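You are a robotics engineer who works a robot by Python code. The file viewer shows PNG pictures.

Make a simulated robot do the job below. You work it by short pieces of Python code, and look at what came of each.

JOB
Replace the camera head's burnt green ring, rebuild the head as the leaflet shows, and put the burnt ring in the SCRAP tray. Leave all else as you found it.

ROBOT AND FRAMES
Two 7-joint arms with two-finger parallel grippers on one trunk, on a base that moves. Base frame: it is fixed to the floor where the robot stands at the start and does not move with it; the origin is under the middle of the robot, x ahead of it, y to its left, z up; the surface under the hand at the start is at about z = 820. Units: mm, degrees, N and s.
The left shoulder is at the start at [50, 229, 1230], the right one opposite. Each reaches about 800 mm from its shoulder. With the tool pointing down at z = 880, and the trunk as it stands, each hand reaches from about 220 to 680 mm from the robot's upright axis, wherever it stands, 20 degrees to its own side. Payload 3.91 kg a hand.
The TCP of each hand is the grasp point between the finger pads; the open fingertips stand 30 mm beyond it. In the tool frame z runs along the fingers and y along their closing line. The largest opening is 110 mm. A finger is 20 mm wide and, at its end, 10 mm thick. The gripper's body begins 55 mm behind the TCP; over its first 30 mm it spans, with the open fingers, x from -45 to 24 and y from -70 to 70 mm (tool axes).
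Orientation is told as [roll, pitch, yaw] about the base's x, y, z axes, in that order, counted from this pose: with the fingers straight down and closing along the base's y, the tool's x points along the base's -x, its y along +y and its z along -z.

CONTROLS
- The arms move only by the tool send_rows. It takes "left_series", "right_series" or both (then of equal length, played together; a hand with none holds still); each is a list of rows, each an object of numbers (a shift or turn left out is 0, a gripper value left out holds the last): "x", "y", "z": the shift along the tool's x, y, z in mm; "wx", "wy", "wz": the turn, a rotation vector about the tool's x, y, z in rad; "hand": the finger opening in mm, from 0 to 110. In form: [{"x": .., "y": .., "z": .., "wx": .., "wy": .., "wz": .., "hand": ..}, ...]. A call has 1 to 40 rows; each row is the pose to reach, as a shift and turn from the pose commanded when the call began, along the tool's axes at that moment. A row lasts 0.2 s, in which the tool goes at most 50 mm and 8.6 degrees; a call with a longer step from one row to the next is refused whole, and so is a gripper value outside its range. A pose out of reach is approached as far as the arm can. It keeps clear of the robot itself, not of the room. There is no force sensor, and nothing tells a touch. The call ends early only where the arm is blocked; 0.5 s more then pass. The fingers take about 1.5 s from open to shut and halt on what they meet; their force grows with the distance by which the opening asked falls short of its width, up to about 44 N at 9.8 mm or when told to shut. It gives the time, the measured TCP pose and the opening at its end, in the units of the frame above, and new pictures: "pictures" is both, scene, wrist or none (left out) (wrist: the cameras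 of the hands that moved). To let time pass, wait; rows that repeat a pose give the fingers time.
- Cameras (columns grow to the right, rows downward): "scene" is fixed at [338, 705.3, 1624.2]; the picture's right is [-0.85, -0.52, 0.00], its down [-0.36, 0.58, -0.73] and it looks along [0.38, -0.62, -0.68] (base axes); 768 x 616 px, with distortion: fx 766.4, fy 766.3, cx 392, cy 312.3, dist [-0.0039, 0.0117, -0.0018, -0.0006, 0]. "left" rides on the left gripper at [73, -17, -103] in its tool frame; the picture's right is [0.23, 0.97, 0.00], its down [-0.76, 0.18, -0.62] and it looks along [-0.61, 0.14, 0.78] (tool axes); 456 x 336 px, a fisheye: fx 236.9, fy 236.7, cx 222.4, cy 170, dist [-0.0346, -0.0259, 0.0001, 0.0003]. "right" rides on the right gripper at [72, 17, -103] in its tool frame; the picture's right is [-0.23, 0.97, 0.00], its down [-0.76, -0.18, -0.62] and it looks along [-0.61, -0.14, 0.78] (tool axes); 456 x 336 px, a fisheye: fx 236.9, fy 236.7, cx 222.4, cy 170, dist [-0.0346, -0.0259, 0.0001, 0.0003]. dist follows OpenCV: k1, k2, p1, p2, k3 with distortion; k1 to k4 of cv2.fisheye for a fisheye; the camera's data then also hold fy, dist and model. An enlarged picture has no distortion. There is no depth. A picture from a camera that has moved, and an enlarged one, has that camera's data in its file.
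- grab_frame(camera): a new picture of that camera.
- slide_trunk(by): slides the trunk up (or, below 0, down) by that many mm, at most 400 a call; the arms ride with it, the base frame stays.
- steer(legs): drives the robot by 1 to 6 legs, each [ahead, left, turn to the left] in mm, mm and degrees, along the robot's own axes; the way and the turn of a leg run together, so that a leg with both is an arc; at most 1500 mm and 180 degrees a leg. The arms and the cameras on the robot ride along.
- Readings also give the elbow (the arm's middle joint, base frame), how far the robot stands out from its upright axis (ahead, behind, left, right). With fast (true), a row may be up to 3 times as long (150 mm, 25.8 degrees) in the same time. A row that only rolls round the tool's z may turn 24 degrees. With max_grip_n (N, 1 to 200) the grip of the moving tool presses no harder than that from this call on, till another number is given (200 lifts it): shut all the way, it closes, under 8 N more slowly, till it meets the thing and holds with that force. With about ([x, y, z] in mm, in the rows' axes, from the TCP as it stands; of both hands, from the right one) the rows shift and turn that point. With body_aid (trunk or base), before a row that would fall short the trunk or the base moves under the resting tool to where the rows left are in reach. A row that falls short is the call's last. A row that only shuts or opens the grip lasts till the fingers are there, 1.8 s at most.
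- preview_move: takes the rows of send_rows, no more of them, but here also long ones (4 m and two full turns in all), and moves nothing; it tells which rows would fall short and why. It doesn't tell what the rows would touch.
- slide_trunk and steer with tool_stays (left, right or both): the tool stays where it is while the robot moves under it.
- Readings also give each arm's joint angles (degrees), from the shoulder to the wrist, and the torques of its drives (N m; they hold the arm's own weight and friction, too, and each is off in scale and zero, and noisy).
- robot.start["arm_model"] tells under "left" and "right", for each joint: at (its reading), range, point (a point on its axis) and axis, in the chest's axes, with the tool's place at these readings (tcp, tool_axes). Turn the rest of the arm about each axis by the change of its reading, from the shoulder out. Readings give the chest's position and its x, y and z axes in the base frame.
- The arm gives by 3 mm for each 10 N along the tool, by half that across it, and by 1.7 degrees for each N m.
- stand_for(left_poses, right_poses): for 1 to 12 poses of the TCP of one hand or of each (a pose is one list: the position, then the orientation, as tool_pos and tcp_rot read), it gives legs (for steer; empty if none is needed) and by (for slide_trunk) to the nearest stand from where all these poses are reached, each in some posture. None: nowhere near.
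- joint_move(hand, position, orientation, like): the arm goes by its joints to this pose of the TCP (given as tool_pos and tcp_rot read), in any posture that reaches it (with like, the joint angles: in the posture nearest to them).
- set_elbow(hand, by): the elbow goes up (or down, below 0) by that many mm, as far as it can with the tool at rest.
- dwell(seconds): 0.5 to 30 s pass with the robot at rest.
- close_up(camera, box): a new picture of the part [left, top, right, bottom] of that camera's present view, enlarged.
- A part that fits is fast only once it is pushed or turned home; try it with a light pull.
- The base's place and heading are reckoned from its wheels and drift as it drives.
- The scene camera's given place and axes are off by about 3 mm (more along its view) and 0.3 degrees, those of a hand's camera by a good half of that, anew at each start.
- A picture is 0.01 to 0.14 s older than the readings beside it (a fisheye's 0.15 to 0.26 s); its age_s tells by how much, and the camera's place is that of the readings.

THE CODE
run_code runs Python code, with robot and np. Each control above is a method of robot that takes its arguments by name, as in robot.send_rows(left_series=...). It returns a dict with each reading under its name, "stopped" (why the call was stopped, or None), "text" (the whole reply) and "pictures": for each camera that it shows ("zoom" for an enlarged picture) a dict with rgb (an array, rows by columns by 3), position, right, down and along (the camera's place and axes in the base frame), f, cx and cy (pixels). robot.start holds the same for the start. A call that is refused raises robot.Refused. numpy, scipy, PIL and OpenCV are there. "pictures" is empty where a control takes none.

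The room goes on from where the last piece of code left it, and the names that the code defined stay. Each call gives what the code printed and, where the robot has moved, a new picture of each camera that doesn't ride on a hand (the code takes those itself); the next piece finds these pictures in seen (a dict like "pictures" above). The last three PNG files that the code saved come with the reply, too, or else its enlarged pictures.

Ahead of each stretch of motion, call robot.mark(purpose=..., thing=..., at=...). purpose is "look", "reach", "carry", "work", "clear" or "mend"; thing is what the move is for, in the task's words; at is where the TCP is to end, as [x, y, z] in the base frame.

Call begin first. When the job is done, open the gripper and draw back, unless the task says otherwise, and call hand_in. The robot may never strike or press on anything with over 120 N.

Request:
begin()

```text
The code runs in /workdir/runs/start0.
t: 0.0
left_tool_pos: [397.1, 125.0, 1172.6]
left_tcp_rot: [0.0, 0.0, 0.0]
left_width: 110.1
left_joint angles: [107.8, 37.8, -86.3, 109.3, -71.8, 98.9, -106.6]
left_joint torques: [11.99, -1.43, 4.66, -2.08, -0.15, -0.06, -0.01]
left_elbow: [294.8, 403.0, 1312.5]
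right_tool_pos: [392.3, -137.7, 1155.9]
right_tcp_rot: [0.1, 0.1, 0.0]
right_width: 109.9
right_joint angles: [97.5, 40.0, -76.8, 112.5, -77.5, 104.3, -105.3]
right_joint torques: [14.01, -0.59, 6.01, -1.72, -0.37, -0.15, 0.29]
right_elbow: [297.3, -415.4, 1267.1]
trunk travel left (down, up): [-450.0, 53.0]
robot x, y, heading: [-2.2, 0.2, 0.1]
stands out: [442.0, 295.0, 463.0, 478.0]
chest position: [-0.6, -0.3, 1229.6]
chest axes: [[1.0, 0.0, 0.0], [0.0, 1.0, 0.0], [0.0, 0.0, 1.0]]
at 0 s; pictures: scene
```

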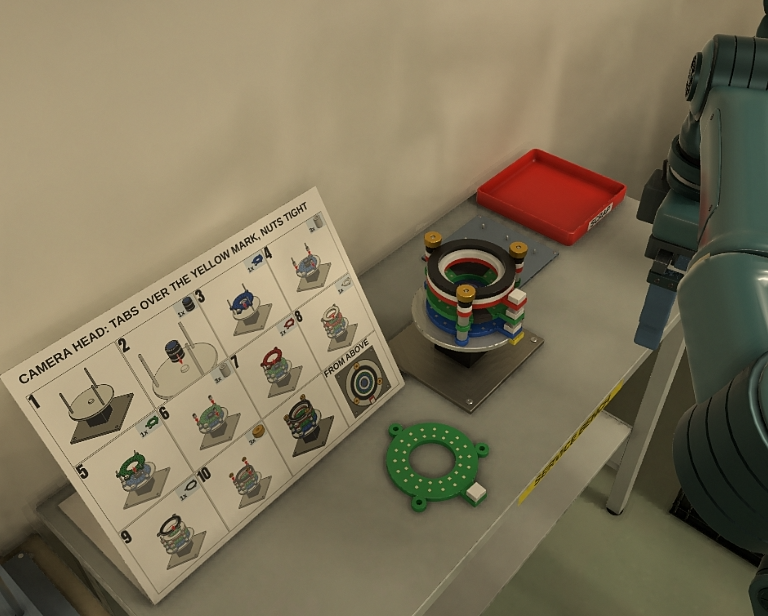

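```python
from PIL import Image
import cv2
def save(p,name):
    Image.fromarray(p['rgb']).save(name)
r=robot.close_up(camera='scene',box=[0,180,420,616])
print(r['text'])
save(r['pictures']['zoom'],'a.png')
r=robot.close_up(camera='scene',box=[380,200,570,420])
save(r['pictures']['zoom'],'b.png')
print(r['pictures']['zoom']['rgb'].shape)
print({k:v for k,v in r['pictures']['zoom'].items() if k!='rgb'})
print(robot.start.keys())
print(robot.start['arm_model'])
```

```text
1.41 times; it has an f, cx and cy of its own
(614, 768, 3)
{'position': array([ 338. ,  705.3, 1624.2]), 'right': array([-0.8518, -0.5238,  0.    ]), 'down': array([-0.3581,  0.5824, -0.7298]), 'along': array([ 0.3823, -0.6216, -0.6837]), 'f': 2139.4, 'cx': 152.0, 'cy': 313.2, 'age_s': 0.089}
dict_keys(['stopped', 'text', 't', 'left_tool_pos', 'left_tcp_rot', 'left_width', 'left_joint angles', 'left_joint torques', 'left_elbow', 'right_tool_pos', 'right_tcp_rot', 'right_width', 'right_joint angles', 'right_joint torques', 'right_elbow', 'trunk travel left (down, up)', 'robot x, y, heading', 'stands out', 'chest position', 'chest axes', 'pictures', 'arm_model'])
{'left': {'at': [107.76, 37.81, -86.28, 109.29, -71.76, 98.87, -106.56], 'range': [[-66.0, 170.0], [-23.0, 147.0], [-147.0, 147.0], [2.0, 144.0], [-164.0, 164.0], [-115.0, 115.0], [-172.0, 172.0]], 'point': [[50.0, 164.6, 0.0], [50.0, 229.0, 0.0], [120.0, 286.0, 22.4], [294.5, 403.3, 79.7], [339.6, 318.8, 100.7], [397.2, 125.6, 132.3], [397.2, 125.6, 77.3]], 'axis': [[0.0, -1.0, 0.0], [-0.305, 0.0, 0.9524], [-0.7524, -0.613, -0.241], [0.3423, -0.0513, -0.9382], [-0.2826, 0.9467, -0.1549], [0.9582, 0.2861, 0.0002], [-0.0004, 0.0006, 1.0]], 'slides': [False, False, False, False, False, False, False], 'tcp': [397.3, 125.5, -57.7], 'tool_axes': [[-1.0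, -0.001, -0.0004], [-0.001, 1.0, -0.0006], [0.0004, -0.0006, -1.0]]}, 'right': {'at': [97.5, 40.04, -76.78, 112.47, -77.47, 104.29, -105.32], 'range': [[-66.0, 170.0], [-23.0, 147.0], [-147.0, 147.0], [2.0, 144.0], [-164.0, 164.0], [-115.0, 115.0], [-172.0, 172.0]], 'point': [[50.0, -164.6, 0.0], [50.0, -229.0, 0.0], [120.6, -288.8, 9.3], [297.1, -413.5, 37.2], [340.3, -330.0, 65.1], [392.5, -139.3, 115.4], [392.5, -139.3, 60.4]], 'axis': [[0.0, -1.0, 0.0], [0.1306, 0.0, -0.9914], [0.759, -0.6433, 0.1], [-0.273, -0.175, 0.946], [0.2561, 0.9346, 0.2468], [-0.9644, 0.2643, -0.0001], [0.0001, 0.0, -1.0]], 'slides': [False, False, False, False, False, False, False], 'tcp': [392.5, -139.3, -74.6], 'tool_axes': [[-1.0, 0.0001, -0.0001], [0.0001, 1.0, 0.0], [0.0001, 0.0, -1.0]]}}
at 0 s; pictures: a.png, b.png
```

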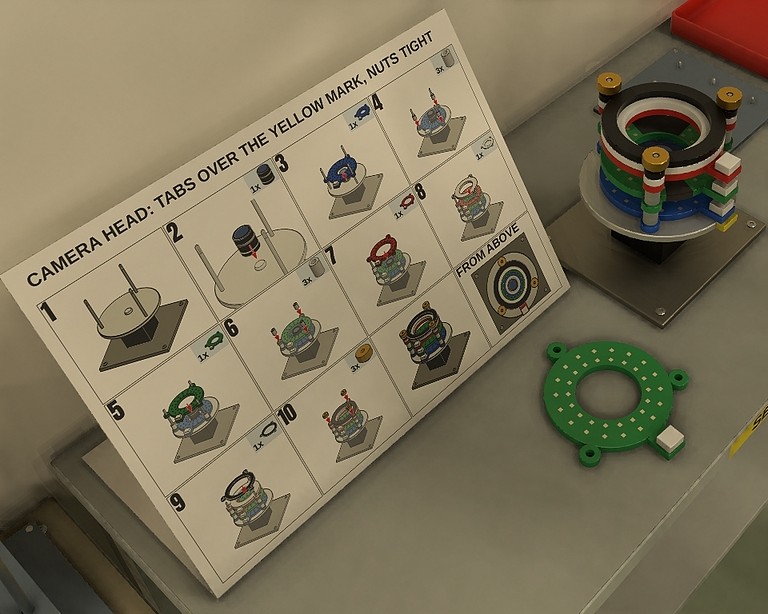

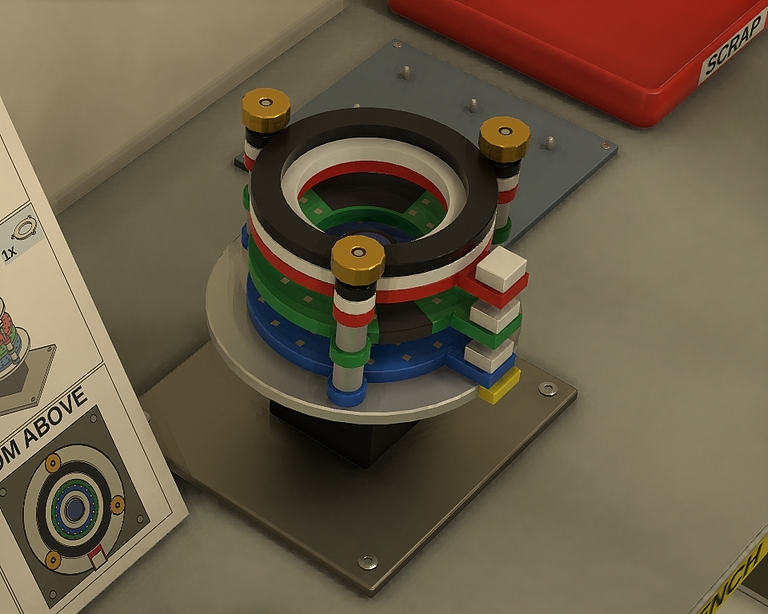

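```python
def zoom(cam,box,name=None):
    r=robot.close_up(camera=cam,box=box)
    p=r['pictures']['zoom']
    if name: save(p,name)
    return p
zoom('scene',[20,290,220,450],'a.png')
zoom('scene',[190,200,380,370],'b.png')
zoom('scene',[80,380,280,600],'c.png')
```

```text
at 0 s; pictures: a.png, b.png, c.png
```

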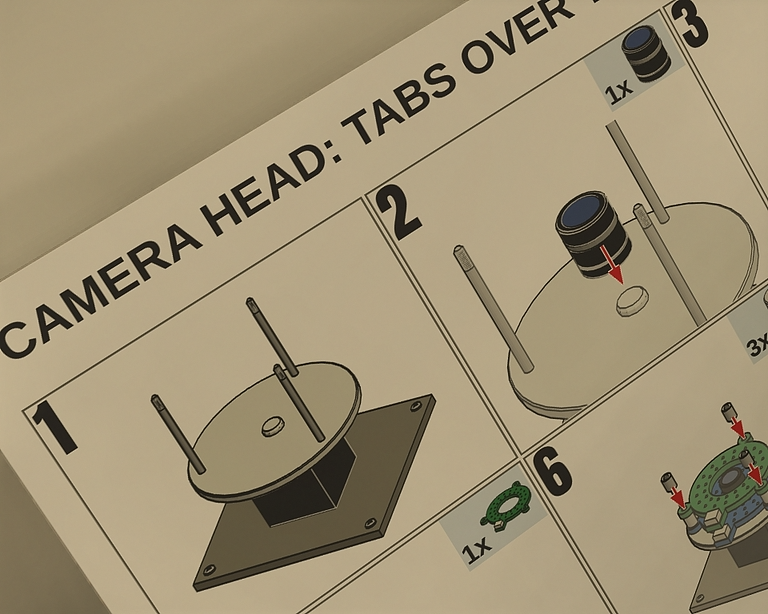

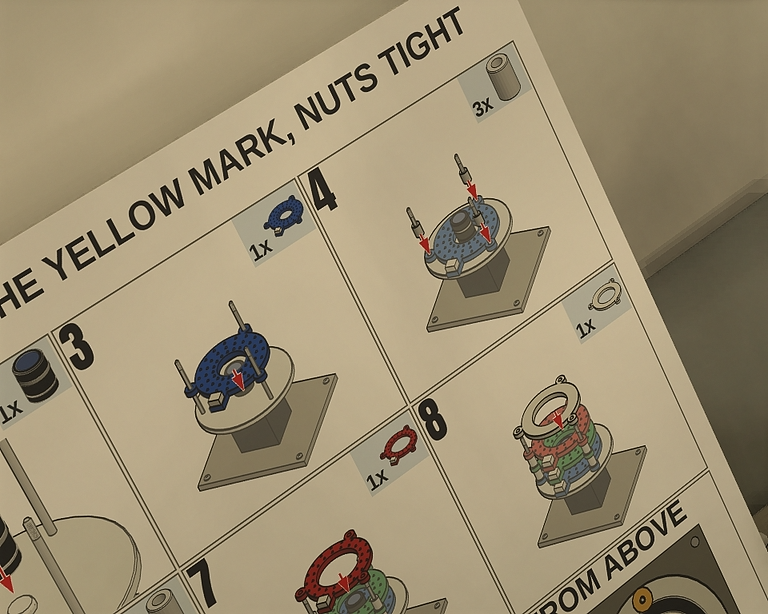

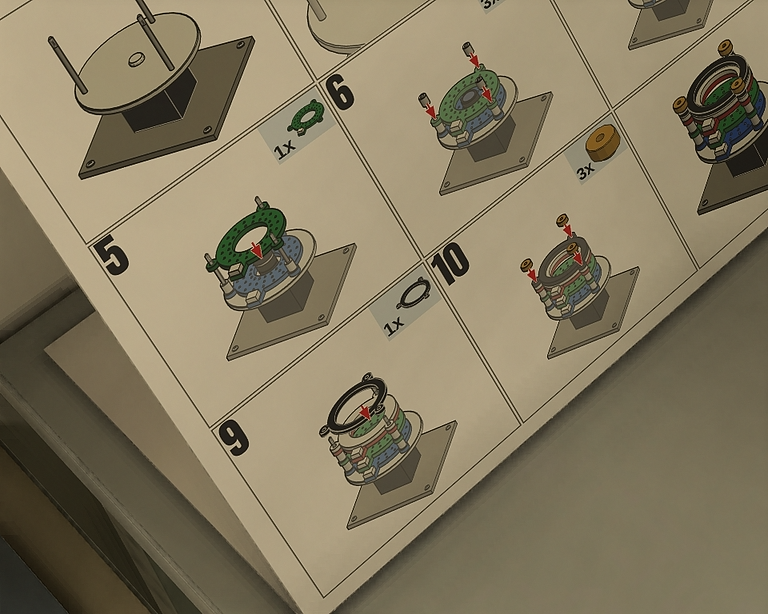

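```python
zoom('scene',[230,290,410,470],'a.png')
zoom('scene',[440,140,640,300],'b.png')
zoom('scene',[370,405,505,520],'c.png')
```

```text
at 0 s; pictures: a.png, b.png, c.png
```

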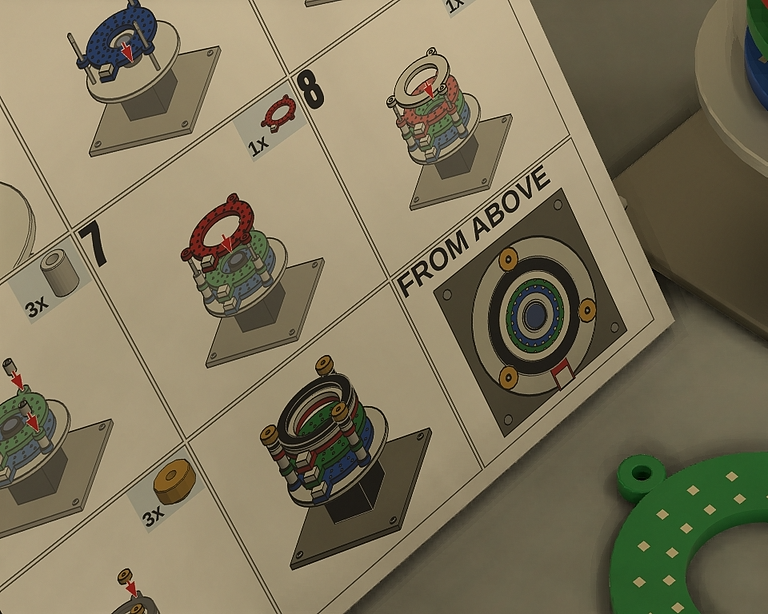

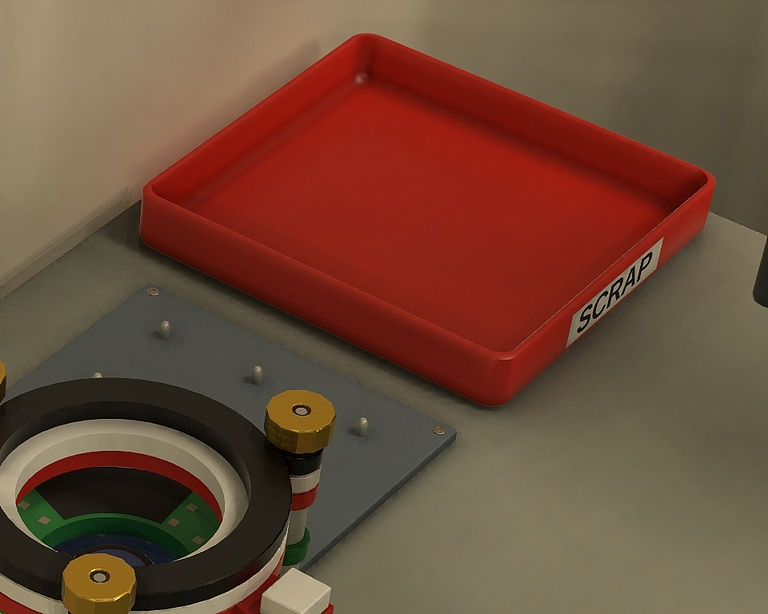

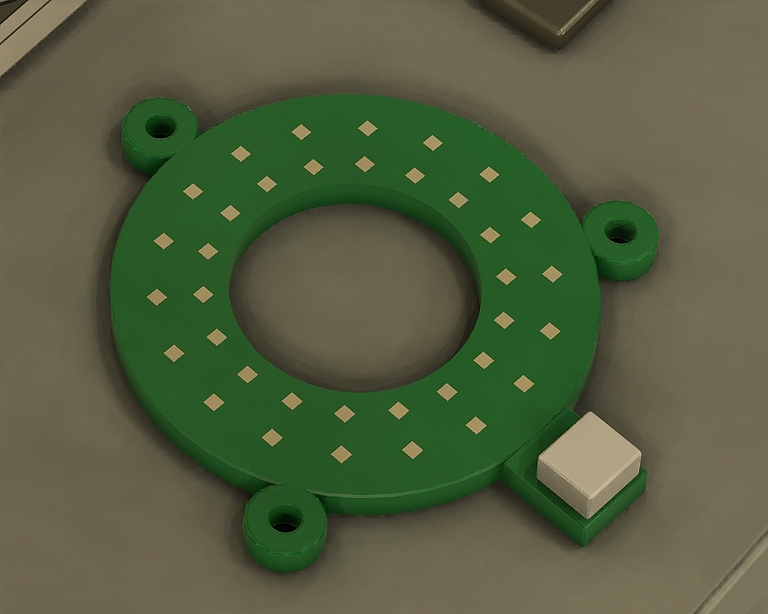

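```python
for c in ['left','right']:
    r=robot.grab_frame(camera=c)
    p=r['pictures'][c]
    print({k:v for k,v in p.items() if k!='rgb'})
    Image.fromarray(p['rgb']).resize((912,672),Image.LANCZOS).save(c+'.png')
print({k:v for k,v in robot.start['pictures']['scene'].items() if k!='rgb'})
```

```text
{'position': array([ 325. ,  108.8, 1275.6]), 'right': array([-2.267e-01,  9.739e-01, -8.000e-04]), 'down': array([0.7621, 0.178 , 0.6225]), 'along': array([ 0.6065,  0.1405, -0.7826]), 'f': 236.9, 'cx': 222.4, 'cy': 170.0, 'fy': 236.7, 'dist': array([-0.0346, -0.0259,  0.0001,  0.0003]), 'model': 'fisheye', 'age_s': 0.202}
{'position': array([ 319.8, -121.7, 1257.1]), 'right': array([ 2.268e-01,  9.739e-01, -2.000e-04]), 'down': array([ 0.7629, -0.1775,  0.6217]), 'along': array([ 0.6055, -0.1412, -0.7833]), 'f': 236.9, 'cx': 222.4, 'cy': 170.0, 'fy': 236.7, 'dist': array([-0.0346, -0.0259,  0.0001,  0.0003]), 'model': 'fisheye', 'age_s': 0.224}
{'position': array([ 338. ,  705.3, 1624.2]), 'right': array([-0.8518, -0.5238,  0.    ]), 'down': array([-0.3581,  0.5824, -0.7298]), 'along': array([ 0.3823, -0.6216, -0.6837]), 'f': 766.4, 'cx': 392.0, 'cy': 312.3, 'fy': 766.3, 'dist': array([-0.0039,  0.0117, -0.0018, -0.0006,  0.    ]), 'model': 'radial', 'age_s': 0.089}
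at 0 s; pictures: left.png, right.png
```

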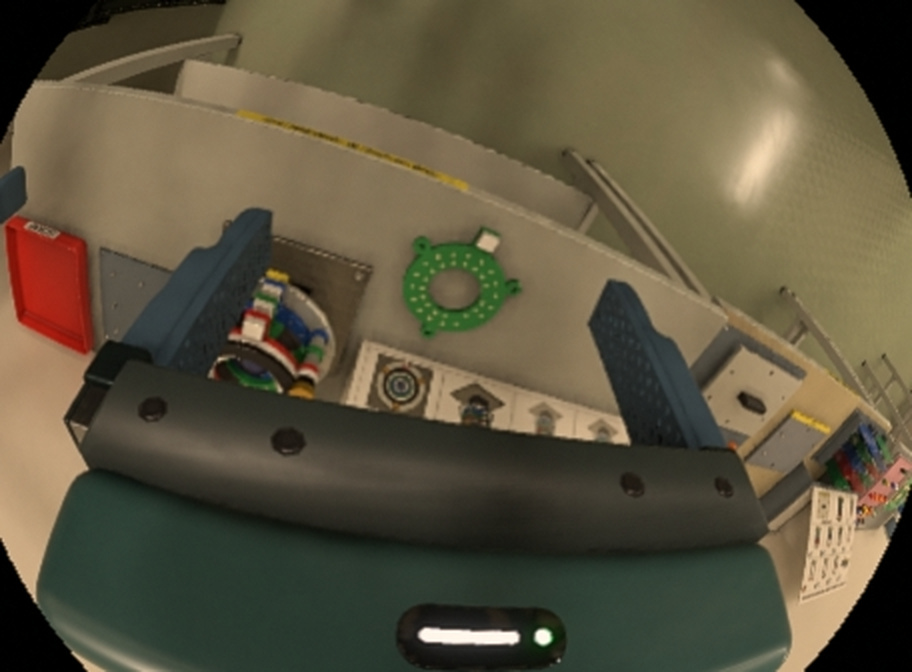

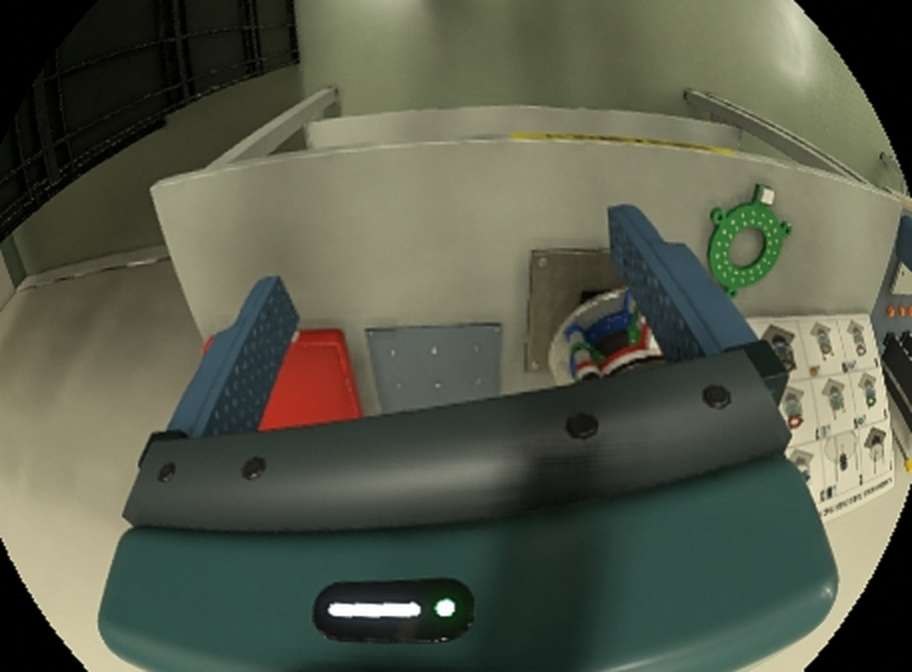

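```python
import numpy as np
from scipy.spatial.transform import Rotation as Rot
from scipy.optimize import least_squares
def camR(p): 
    M=np.array([p['right'],p['down'],p['along']],float)
    U,S,Vt=np.linalg.svd(M); return U@Vt
def ray(p,u,v):
    f=p['f']; fy=p.get('fy',f)
    if p.get('model')=='fisheye':
        K=np.array([[f,0,p['cx']],[0,fy,p['cy']],[0,0,1.]])
        xd=(u-p['cx'])/f; yd=(v-p['cy'])/fy
        rd=np.hypot(xd,yd); th=rd; k=p['dist']
        for i in range(30):
            th=rd/(1+k[0]*th**2+k[1]*th**4+k[2]*th**6+k[3]*th**8)
        d=np.array([xd/rd*np.sin(th),yd/rd*np.sin(th),np.cos(th)])
    elif p.get('model')=='radial':
        K=np.array([[f,0,p['cx']],[0,fy,p['cy']],[0,0,1.]])
        q=cv2.undistortPoints(np.array([[[u,v]]],float),K,np.array(p['dist']))[0,0]
        d=np.array([q[0],q[1],1.])
    else:
        d=np.array([(u-p['cx'])/f,(v-p['cy'])/fy,1.])
    d=camR(p).T@d
    return d/np.linalg.norm(d)
def onz(p,u,v,z):
    d=ray(p,u,v); o=np.array(p['position'],float)
    return o+d*(z-o[2])/d[2]
def proj(p,X):
    X=np.atleast_2d(np.array(X,float))
    c=(X-np.array(p['position']))@camR(p).T
    f=p['f']; fy=p.get('fy',f)
    if p.get('model')=='fisheye':
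        r=np.hypot(c[:,0],c[:,1]); th=np.arctan2(r,c[:,2]); k=p['dist']
        td=th*(1+k[0]*th**2+k[1]*th**4+k[2]*th**6+k[3]*th**8)
        return np.c_[p['cx']+f*td*c[:,0]/r,p['cy']+fy*td*c[:,1]/r]
    if p.get('model')=='radial':
        K=np.array([[f,0,p['cx']],[0,fy,p['cy']],[0,0,1.]])
        return cv2.projectPoints(c,np.zeros(3),np.zeros(3),K,np.array(p['dist']))[0][:,0]
    return np.c_[p['cx']+f*c[:,0]/c[:,2],p['cy']+fy*c[:,1]/c[:,2]]
def tri(obs):
    A=np.zeros((3,3)); b=np.zeros(3)
    for p,u,v in obs:
        d=ray(p,u,v); M=np.eye(3)-np.outer(d,d); A+=M; b+=M@np.array(p['position'])
    X=np.linalg.solve(A,b)
    res=[np.linalg.norm(np.cross(X-np.array(p['position']),ray(p,u,v))) for p,u,v in obs]
    return X,np.round(res,2)
np.set_printoptions(precision=2,suppress=True)
S_ring=zoom('scene',[370,405,505,520])
S_h=zoom('scene',[410,222,540,350],'a.png')
print(S_h['f'])
L_ring=zoom('left',[190,100,280,180],'b.png')
R_ring=zoom('right',[335,80,415,160],'c.png')
print({k:v for k,v in L_ring.items() if k!='rgb'})
```

```text
3679.1
{'position': array([ 325. ,  108.8, 1275.6]), 'right': array([-0.23,  0.97, -0.  ]), 'down': array([0.76, 0.18, 0.62]), 'along': array([ 0.61,  0.14, -0.78]), 'f': 1139.9, 'cx': 162.4, 'cy': 381.6, 'age_s': 0.202}
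at 0 s; pictures: a.png, b.png, c.png
```

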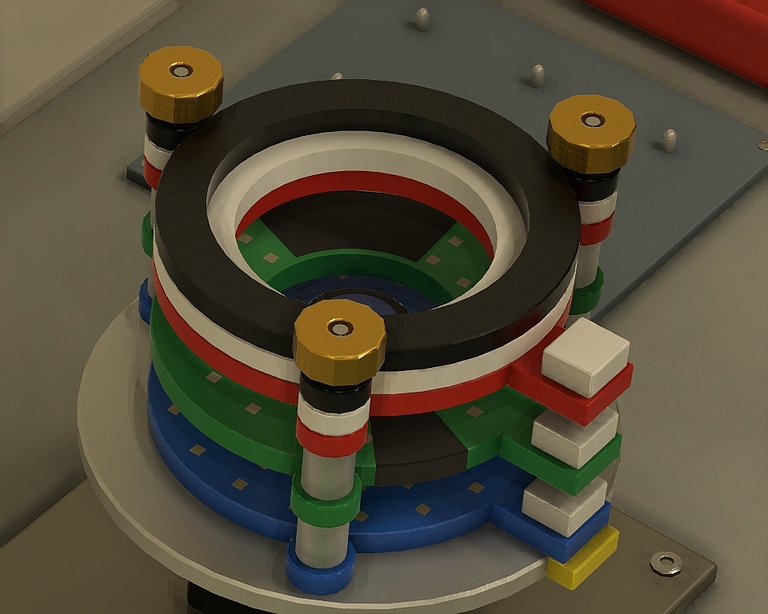

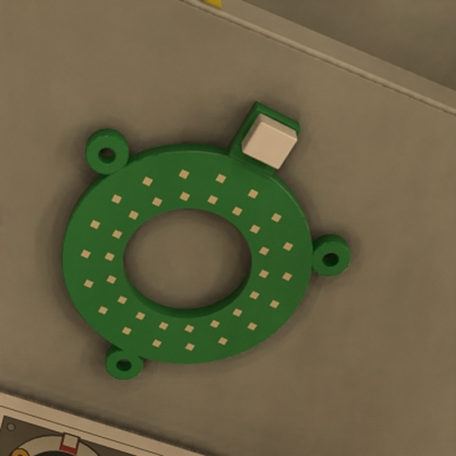

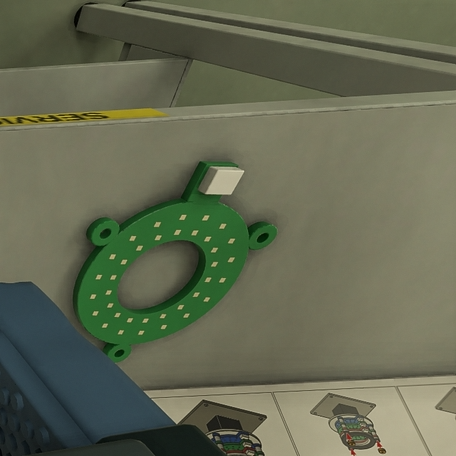

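```python
E=[]
for s,l,r in [((160,126),(123,364),(118,353)),((620,233),(107,154),(104,232)),((285,519),(330,259),(262,237))]:
    X,res=tri([(S_ring,*s),(L_ring,*l),(R_ring,*r)])
    X2,res2=tri([(L_ring,*l),(R_ring,*r)])
    X3,res3=tri([(S_ring,*s),(L_ring,*l)])
    print(X,res,X2,res2,X3,res3); E.append(X)
E=np.array(E); c=E.mean(0); print(c,[np.linalg.norm(e-c) for e in E],[np.degrees(np.arctan2(*(e-c)[[1,0]])) for e in E])
print([np.linalg.norm(E[i]-E[(i+1)%3]) for i in range(3)])
L_h=zoom('left',[90,110,190,210],'b.png')
R_h=zoom('right',[255,110,345,200],'c.png')
R_p=zoom('right',[175,140,265,220],'a.png')
```

```text
[663.83 167.45 826.59] [0.61 2.14 1.57] [665.05 167.89 825.5 ] [1.83 1.83] [663.74 167.92 828.28] [1.26 1.26]
[553.06 137.08 826.41] [0.78 2.17 1.42] [554.07 137.44 825.3 ] [1.76 1.76] [553.18 137.59 827.98] [1.39 1.39]
[582.08 247.99 826.61] [1.16 2.15 1.09] [583.68 248.94 825.02] [1.54 1.54] [581.97 248.36 828.08] [1.55 1.55]
[599.66 184.17 826.54] [np.float64(66.32124031236758), np.float64(66.25397054560926), np.float64(66.1936207549556)] [np.float64(-14.603966674786738), np.float64(-134.69774383548653), np.float64(105.39966841367122)]
[np.float64(114.86773102402455), np.float64(114.64667970267563), np.float64(114.76330457678938)]
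at 0 s; pictures: b.png, c.png, a.png
```

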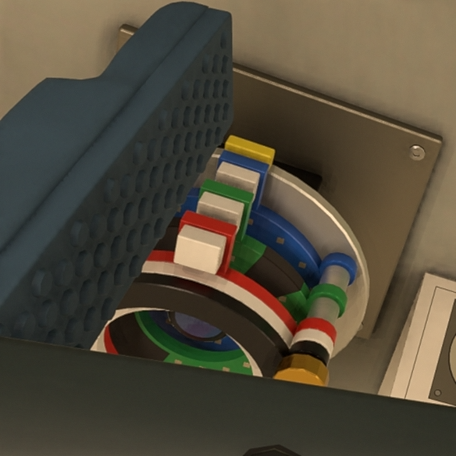

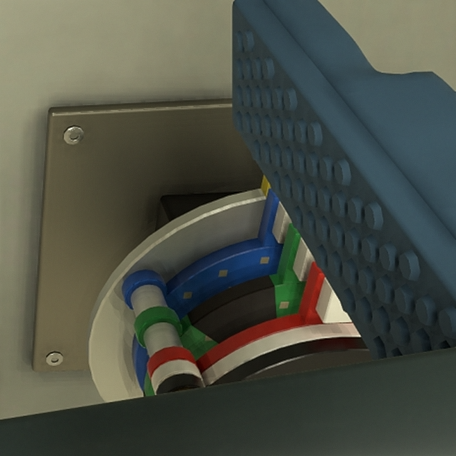

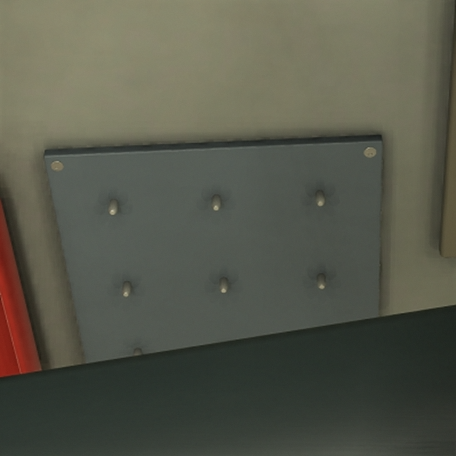

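```python
S0=robot.start['pictures']['scene']
# nuts: fit z so that post triangle has R=66.2
nuts=[(182,71),(593,120),(340,329)]
for z in [940,950,960,970,980]:
    P=np.array([onz(S_h,*n,z) for n in nuts]); c=P.mean(0)
    print(z,c,[round(np.linalg.norm(P[i]-P[(i+1)%3]),1) for i in range(3)], P[:,:2].ravel())
print('edge',[onz(S0,*q,820) for q in [(415,614),(520,502),(620,390),(640,203)]])
print('wall',[onz(S0,*q,820) for q in [(360,275),(475,195),(37,505)]])
print('leaflet bottom',[onz(S0,*q,820) for q in [(155,604),(404,385)]])
print('tray top',[onz(S0,*q,845) for q in [(477,188),(535,149),(627,187),(570,232)]], onz(S0,570,246,820))
print('base plate',[onz(S0,*q,826) for q in [(472,408),(545,341)]])
print('pinplate',[onz(S0,*q,824) for q in [(478,214),(559,252)]])
print('pinplate R',[onz(R_p,*q,824) for q in [(45,155),(382,141)]])
print('pins',[onz(R_p,*q,824) for q in [(114,204),(216,200),(319,196),(127,286),(223,282),(321,278),(138,351)]])
# tab block of red ring triangulation
print(tri([(S_h,586,346),(L_h,199,251)]))
print(tri([(S_h,666,562),(R_h,73,135)]))
```

```text
940 [683.19 -73.04 940.  ] [np.float64(124.4), np.float64(125.2), np.float64(124.7)] [ 753.95  -85.19  637.45 -128.7   658.18   -5.25]
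950 [678.15 -61.67 950.  ] [np.float64(122.5), np.float64(123.3), np.float64(122.9)] [ 747.87  -73.63  633.07 -116.51  653.5     5.14]
960 [673.1  -50.29 960.  ] [np.float64(120.7), np.float64(121.5), np.float64(121.1)] [ 741.79  -62.08  628.7  -104.32  648.82   15.52]
970 [668.06 -38.91 970.  ] [np.float64(118.9), np.float64(119.7), np.float64(119.3)] [735.71 -50.53 624.32 -92.13 644.14  25.91]
980 [663.01 -27.54 980.  ] [np.float64(117.1), np.float64(117.9), np.float64(117.5)] [729.63 -38.97 619.94 -79.94 639.46  36.29]
edge [array([516.14, 368.01, 820.  ]), array([478.39, 180.03, 820.  ]), array([435.79, -57.03, 820.  ]), array([ 556.53, -507.28,  820.  ])]
wall [array([878.04, -73.99, 820.  ]), array([ 822.75, -373.56,  820.  ]), array([974.43, 490.15, 820.  ])]
leaflet bottom [array([763.67, 506.97, 820.  ]), array([695.74,  91.65, 820.  ])]
tray top [array([ 814.65, -361.53,  845.  ]), array([ 779.86, -538.5 ,  845.  ]), array([ 585.76, -505.78,  845.  ]), array([ 622.69, -326.65,  845.  ])] [ 617.03 -323.12  820.  ]
base plate [array([593.99,  83.63, 826.  ]), array([561.02, -85.39, 826.  ])]
pinplate [array([ 789.02, -318.54,  824.  ]), array([ 625.16, -293.25,  824.  ])]
pinplate R [array([ 621.38, -286.02,  824.  ]), array([ 649.04, -131.08,  824.  ])]
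pins [array([ 657.32, -263.29,  824.  ]), array([ 666.07, -214.58,  824.  ]), array([ 674.89, -165.68,  824.  ]), array([ 711.36, -272.82,  824.  ]), array([ 719.78, -224.14,  824.  ]), array([ 728.38, -174.76,  824.  ]), array([ 759.15, -280.87,  824.  ])]
(array([583.52,   2.16, 974.34]), array([0.12, 0.12]))
(array([574.59, -76.08, 829.58]), array([1.07, 1.07]))
at 0 s; pictures: none, as the robot has not moved
```

```python
R0=robot.grab_frame(camera='right')['pictures']['right']; L0=robot.grab_frame(camera='left')['pictures']['left']
for q in [(228,0),(150,0),(100,0),(300,0),(370,0),(167,47),(347,46)]:
    print(q,onz(R0,*q,0))
for q in [(228,0),(150,0),(100,0),(300,0),(350,0),(119,20),(285,77)]:
    print('L',q,onz(L0,*q,0))
print('leg',onz(S0,615,512,0))
zoom('right',[130,0,330,100],'a.png')
zoom('scene',[560,340,768,616],'b.png')
print(robot.stand_for(right_poses=[[721,-23,1015,0,0,0],[721,-23,1080,0,0,0],[611,142,852,0,0,15],[680,-450,860,0,0,0]]))
```

```text
(228, 0) [243.93 -75.68   0.  ]
(150, 0) [ 118.47 -457.62    0.  ]
(100, 0) [ -27.51 -733.83    0.  ]
(300, 0) [288.45 297.33   0.  ]
(370, 0) [252.89 777.34   0.  ]
(167, 47) [ 418.69 -444.78    0.  ]
(347, 46) [573.72 547.26   0.  ]
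L (228, 0) [236.81 116.23   0.  ]
L (150, 0) [ 293.78 -287.74    0.  ]
L (100, 0) [ 284.68 -604.71    0.  ]
L (300, 0) [110.2  475.64   0.  ]
L (350, 0) [-45.83 761.06   0.  ]
L (119, 20) [ 420.54 -450.51    0.  ]
L (285, 77) [584.11 528.44   0.  ]
leg [ 413.   -450.38    0.  ]
{'stopped': None, 'text': 'legs: [[150.0, 0.0, 0.0], [0.0, 0.0, 30.0]]\nby: 0.0', 'legs': [[150.0, 0.0, 0.0], [0.0, 0.0, 30.0]], 'by': 0.0, 'pictures': {}}
at 0 s; pictures: scene, a.png, b.png
```

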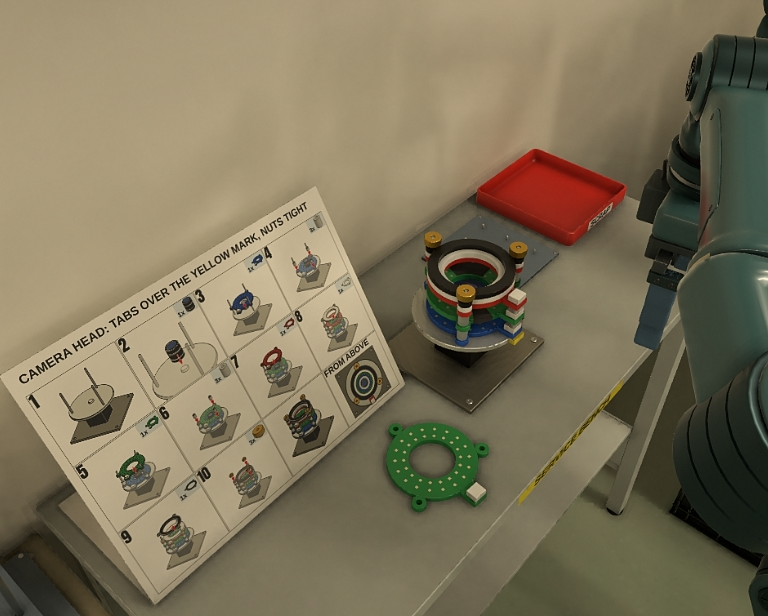

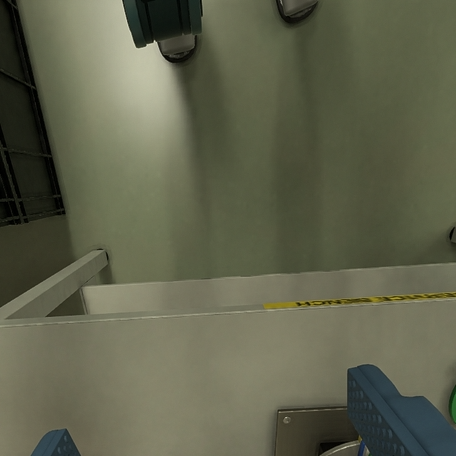

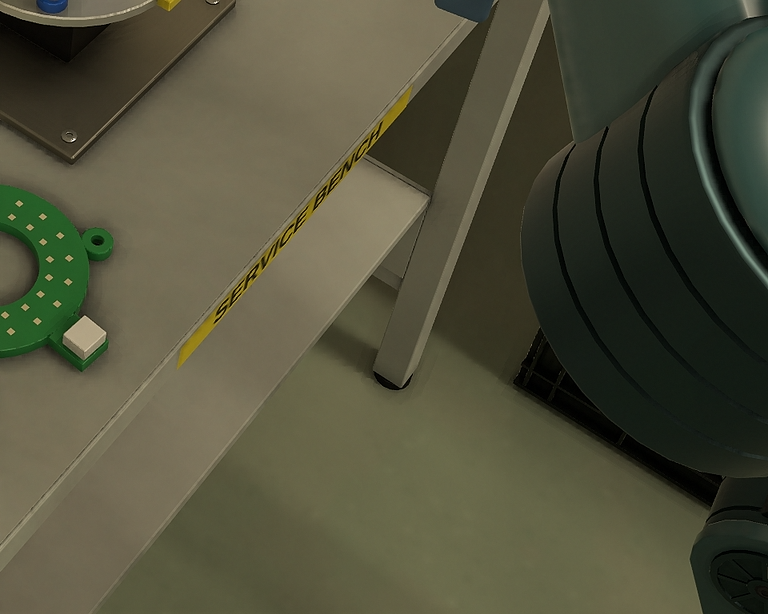

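```python
p=zoom('right',[130,0,330,100])
print([onz(p,*q,30) for q in [(178,62),(298,24),(140,47)]])
p=zoom('left',[130,0,400,120],'a.png')
p2=zoom('right',[100,0,360,60],'b.png')
print(p['f'],p2['f'])
```

```text
[array([ 105.36, -135.34,   30.  ]), array([110.33, 125.41,  30.  ]), array([  65.58, -209.23,   30.  ])]
169.7 265.3
at 0 s; pictures: a.png, b.png
```

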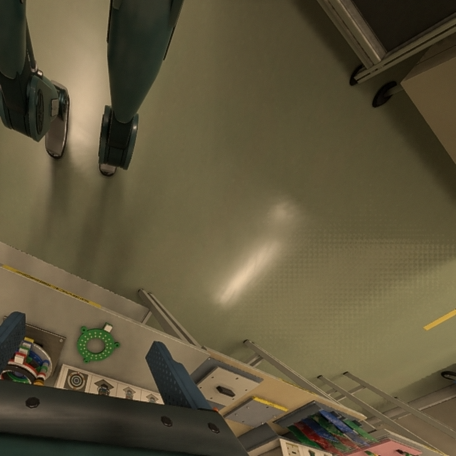

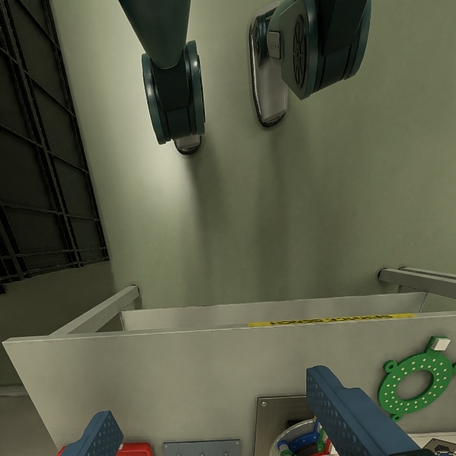

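```python
pl=zoom('left',[130,0,400,120]); pr=zoom('right',[100,0,360,60])
print('knees',tri([(pl,35,137),(pr,175,141)]),tri([(pl,118,167),(pr,315,95)]))
print('grid foot',[onz(pr,*q,0) for q in [(108,258),(75,130),(42,5)]], onz(S0,669,512,0))
print('table corner',onz(pr,3,341,820), onz(R0,76,94,820))
def bench(X): 
    a=np.radians(-10.7); return np.array([X[0]*np.cos(a)+X[1]*np.sin(a),-X[0]*np.sin(a)+X[1]*np.cos(a)])
def unbench(u,w):
    a=np.radians(-10.7); return np.array([u*np.cos(a)-w*np.sin(a),u*np.sin(a)+w*np.cos(a)])
print(bench(onz(R0,76,94,820)))
for z in [1000,1050,1080,1100]: print(z,onz(S0,317,187,z),bench(onz(S0,317,187,z)))
g=zoom('right',[0,0,160,170],'a.png')
g2=zoom('left',[0,0,140,140],'b.png')
```

```text
knees (array([ 115.17, -158.23,  259.85]), array([1.26, 1.26])) (array([131.98, 161.28, 326.72]), array([3.48, 3.48]))
grid foot [array([ 291.71, -509.54,    0.  ]), array([ -28.48, -462.67,    0.  ]), array([-239.91, -433.74,   -0.  ])] [ 301.18 -518.89   -0.  ]
table corner [ 371.08 -468.15  820.  ] [ 373.42 -468.73  820.  ]
[ 453.95 -391.25]
1000 [ 917.53  -30.66 1000.  ] [907.27 140.23]
1050 [ 871.11   28.29 1050.  ] [850.71 189.53]
1080 [ 843.26   63.66 1080.  ] [816.78 219.12]
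1100 [ 824.69   87.24 1100.  ] [794.15 238.84]
at 0 s; pictures: a.png, b.png
```

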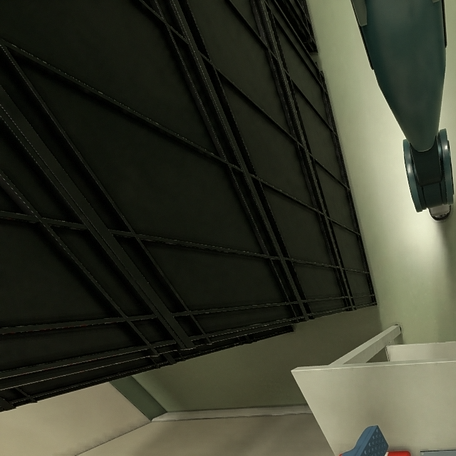

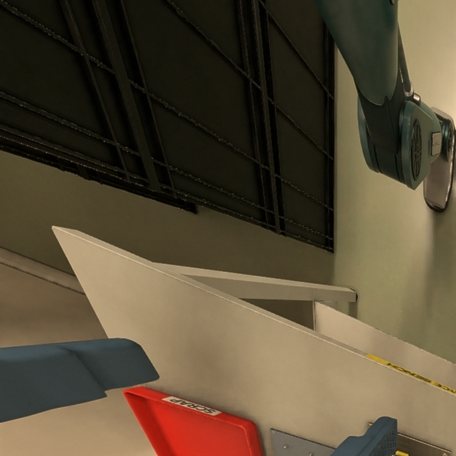

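```python
def onw(p,u,v,w):
    d=ray(p,u,v); o=np.array(p['position'],float); n=np.array([*unbench(0,1),0])
    return o+d*(w-o@n)/(d@n)
print([onw(g,*q,-450) for q in [(376,303),(295,328),(5,410),(0,45),(0,220)]])
print([onw(g2,*q,-450) for q in [(333,250),(196,212),(0,150),(0,0)]])
g3=zoom('right',[0,40,60,260],'a.png'); print(g3['f'],g3['along'])
g4=zoom('left',[0,60,50,280],'b.png')
```

```text
[array([ 291.23, -512.99,  -12.4 ]), array([ 307.33, -516.03,  665.39]), array([ 312.59, -517.03, 1089.88]), array([  68.96, -470.99,  889.63]), array([ 186.95, -493.29,  987.85])]
[array([ 295.01, -513.71,    7.83]), array([ 313.36, -517.17,  548.39]), array([ 314.54, -517.39,  793.12]), array([ 185.19, -492.95,  728.98])]
158.3 [ 0.61 -0.14 -0.78]
at 0 s; pictures: a.png, b.png
```

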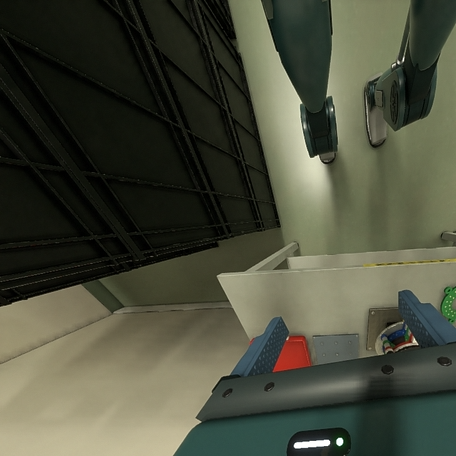

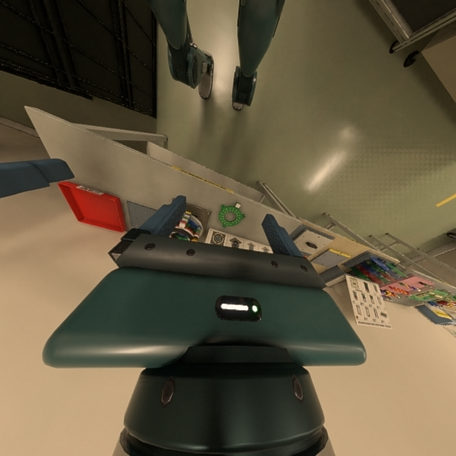

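```python
print('trolley',[onz(pl,*q,0) for q in [(355,80),(380,100)]],[onz(pl,402,85,z) for z in (200,500,800)])
AM=robot.start['arm_model']['right']
def fk(q,AM=AM):
    R=np.eye(3); t=np.zeros(3); pts=[]
    for i in range(7):
        a=np.array(AM['axis'][i]); a=a/np.linalg.norm(a); p=np.array(AM['point'][i])
        pts.append(R@p+t)
        Ri=Rot.from_rotvec(a*np.radians(q[i]-AM['at'][i])).as_matrix()
        t=R@(p-Ri@p)+t; R=R@Ri
    return R@np.array(AM['tcp'])+t, R@np.array(AM['tool_axes']).T, pts
RD=np.diag([-1.,1,-1])
def Rtool(yaw,roll=0,pitch=0): return Rot.from_euler('xyz',[roll,pitch,yaw],degrees=True).as_matrix()@RD
rng=np.array(AM['range'])
def ik(P,yaw,stand,q0=None,cz=1229.6):
    Rz=Rot.from_euler('z',stand[2],degrees=True).as_matrix(); o=np.array([stand[0],stand[1],cz])
    Pc=Rz.T@(np.array(P)-o); Rc=Rz.T@Rtool(yaw)
    q0=np.array(AM['at']) if q0 is None else np.array(q0)
    mid=np.array([70,35,-40,80,-60,60,0])
    def f(q):
        p,R,_=fk(q); return np.r_[p-Pc,200*Rot.from_matrix(R@Rc.T).as_rotvec(),0.003*(q-q0)[:6]]
    lo=rng[:,0]+3; hi=rng[:,1]-3; lo[6]=-400; hi[6]=400
    s=least_squares(f,np.clip(q0,lo+.1,hi-.1),bounds=(lo,hi))
    q=s.x.copy(); q[6]=(q[6]+180)%360-180
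    return q,np.linalg.norm(s.fun[:6]),Rz@fk(s.x)[2][3]+o
for stand in [(125,65,25),(140,50,20)]:
    print(stand)
    for n,P in [('far',(721,-23,1012)),('farup',(721,-23,1070)),('r',(614,-63,1012)),('l',(633,51,1012)),('pinch',(671,-55,1000)),('new',(611,142,852)),('tray',(690,-440,860)),('pk1',(552,-165,852)),('pk3',(527,-451,852)),('pin',(670,-200,860))]:
        q,e,el=ik(P,199,stand); print(n,np.round(q),round(e,1),np.round(el))
```

```text
trolley [array([-387.38, 1054.29,    0.  ]), array([-376.08, 1213.61,    0.  ])] [array([-305.73, 1077.77,  200.  ]), array([-129.81,  807.51,  500.  ]), array([ 46.11, 537.25, 800.  ])]
(125, 65, 25)
far [ 84.  56. -86.  88. -93.  89.  38.] 0.0 [ 542. -265. 1210.]
farup [ 89.  56. -84.  88. -91.  96.  38.] 0.0 [ 543. -264. 1230.]
r [ 83.  73. -87. 117. -94.  87.  51.] 0.0 [ 491. -337. 1217.]
l [ 83.  51. -86. 104. -94.  89.  60.] 0.0 [ 554. -239. 1206.]
pinch [ 82.  66. -87. 103. -94.  86.  43.] 0.0 [ 513. -310. 1210.]
new [  69.   31.  -95.   86. -107.   74.   65.] 0.0 [ 561. -141. 1131.]
tray [  63.   84. -100.   55.  -69.   58.  -28.] 0.0 [ 438. -379. 1202.]
pk1 [  66.   86. -105.  119. -113.   58.   46.] 0.0 [ 431. -385. 1208.]
pk3 [  81.  112. -122.   90.  -85.   50.  -19.] 0.0 [ 298. -430. 1235.]
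pin [ 68.  78. -98.  93. -97.  61.  23.] 0.0 [ 462. -361. 1196.]
(140, 50, 20)
far [ 84.  47. -86.  86. -94.  89.  40.] 0.0 [ 550. -270. 1208.]
farup [ 90.  47. -84.  86. -91.  96.  40.] 0.0 [ 551. -269. 1231.]
r [ 83.  63. -87. 115. -94.  89.  54.] 0.0 [ 506. -343. 1210.]
l [ 84.  41. -87. 101. -95.  90.  61.] 0.0 [ 561. -241. 1204.]
pinch [ 82.  57. -87. 101. -95.  87.  46.] 0.0 [ 525. -317. 1205.]
new [  70.   21.  -96.   81. -107.   75.   64.] 0.0 [ 558. -142. 1127.]
tray [ 65.  80. -97.  61. -77.  60. -21.] 0.0 [ 429. -410. 1196.]
pk1 [  65.   77. -102.  119. -114.   62.   50.] 0.0 [ 440. -402. 1189.]
pk3 [  76.  107. -118.   95.  -89.   49.  -13.] 0.0 [ 299. -457. 1238.]
pin [  68.   71.  -95.   94. -100.   64.   27.] 0.0 [ 468. -379. 1182.]
at 0 s; pictures: none, as the robot has not moved
```

```python
robot.mark(purpose='reach',thing='camera head',at=[546,133,1156])
r=robot.steer(legs=[[150,62,25]])
print(r['text']); last=r
R1=robot.grab_frame(camera='right')['pictures']['right']
Image.fromarray(R1['rgb']).resize((912,672),Image.LANCZOS).save('a.png')
```

```text
t: 2.0
left_tool_pos: [441.7, 372.5, 1172.6]
left_tcp_rot: [0.0, 0.1, 24.6]
left_width: 110.1
left_joint angles: [107.8, 37.8, -86.3, 109.3, -71.8, 98.9, -106.6]
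left_joint torques: [12.39, -1.63, 4.53, -2.18, -0.15, -0.08, -0.04]
left_elbow: [230.2, 582.7, 1311.3]
right_tool_pos: [547.9, 129.1, 1155.8]
right_tcp_rot: [0.0, 0.1, 24.5]
right_width: 109.9
right_joint angles: [97.5, 40.0, -76.8, 112.5, -77.5, 104.3, -105.3]
right_joint torques: [13.96, -0.34, 6.0, -1.78, -0.37, -0.13, 0.28]
right_elbow: [573.1, -161.0, 1264.7]
trunk travel left (down, up): [-450.0, 53.0]
robot x, y, heading: [135.0, 95.1, 24.8]
stands out: [442.0, 295.0, 463.0, 477.0]
chest position: [131.6, 93.2, 1229.6]
chest axes: [[0.9095, 0.4158, -0.0002], [-0.4158, 0.9095, -0.0003], [0.0, 0.0003, 1.0]]
at 2 s; pictures: scene, a.png
```

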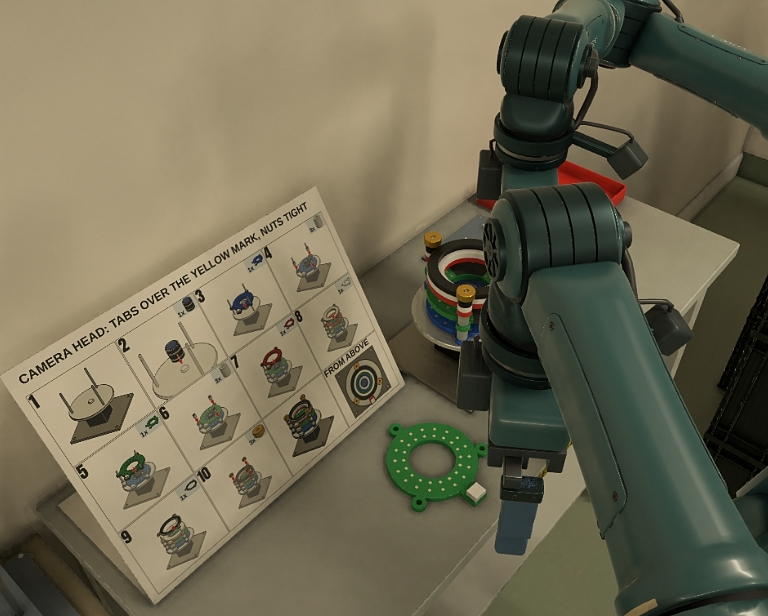

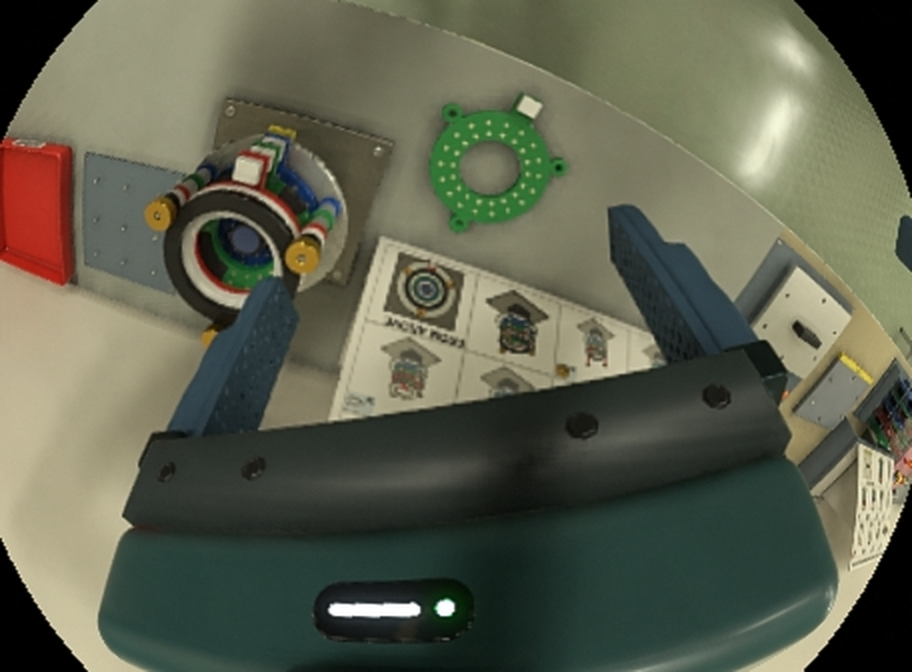

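```python
def zoomat(cam,X,half,name=None,base=None):
    if base is None: base=robot.grab_frame(camera=cam)['pictures'][cam]
    u,v=proj(base,X)[0]
    H,W=base['rgb'].shape[:2]
    hx=half; hy=half*(0.8 if cam=='scene' else 1)
    box=[max(0,u-hx),max(0,v-hy),min(W,u+hx),min(H,v+hy)]
    return zoom(cam,[int(round(b)) for b in box],name)
def up(p,name,s=2,marks=None,crop=None):
    im=p['rgb']; x0=y0=0
    if crop: x0,y0=crop[:2]; im=im[crop[1]:crop[3],crop[0]:crop[2]]
    im=cv2.resize(im,None,fx=s,fy=s,interpolation=cv2.INTER_CUBIC)
    if marks is not None:
        for m in marks:
            c=((m[0]-x0+.5)*s-.5,(m[1]-y0+.5)*s-.5)
            cv2.circle(im,(int(round(c[0]*16)),int(round(c[1]*16))),20,(255,0,255),-1,cv2.LINE_AA,4)
    Image.fromarray(im).save(name)
A_ring=zoom('right',[207,42,287,122]); up(A_ring,'a.png')
A_head=zoom('right',[68,60,178,175]); up(A_head,'b.png')
A_nut=zoom('right',[126,95,176,145]); up(A_nut,'c.png')
print(A_ring['f'],A_head['f'],A_nut['f'])
```

```text
1070.5 650.4 1701.1
at 2 s; pictures: a.png, b.png, c.png
```

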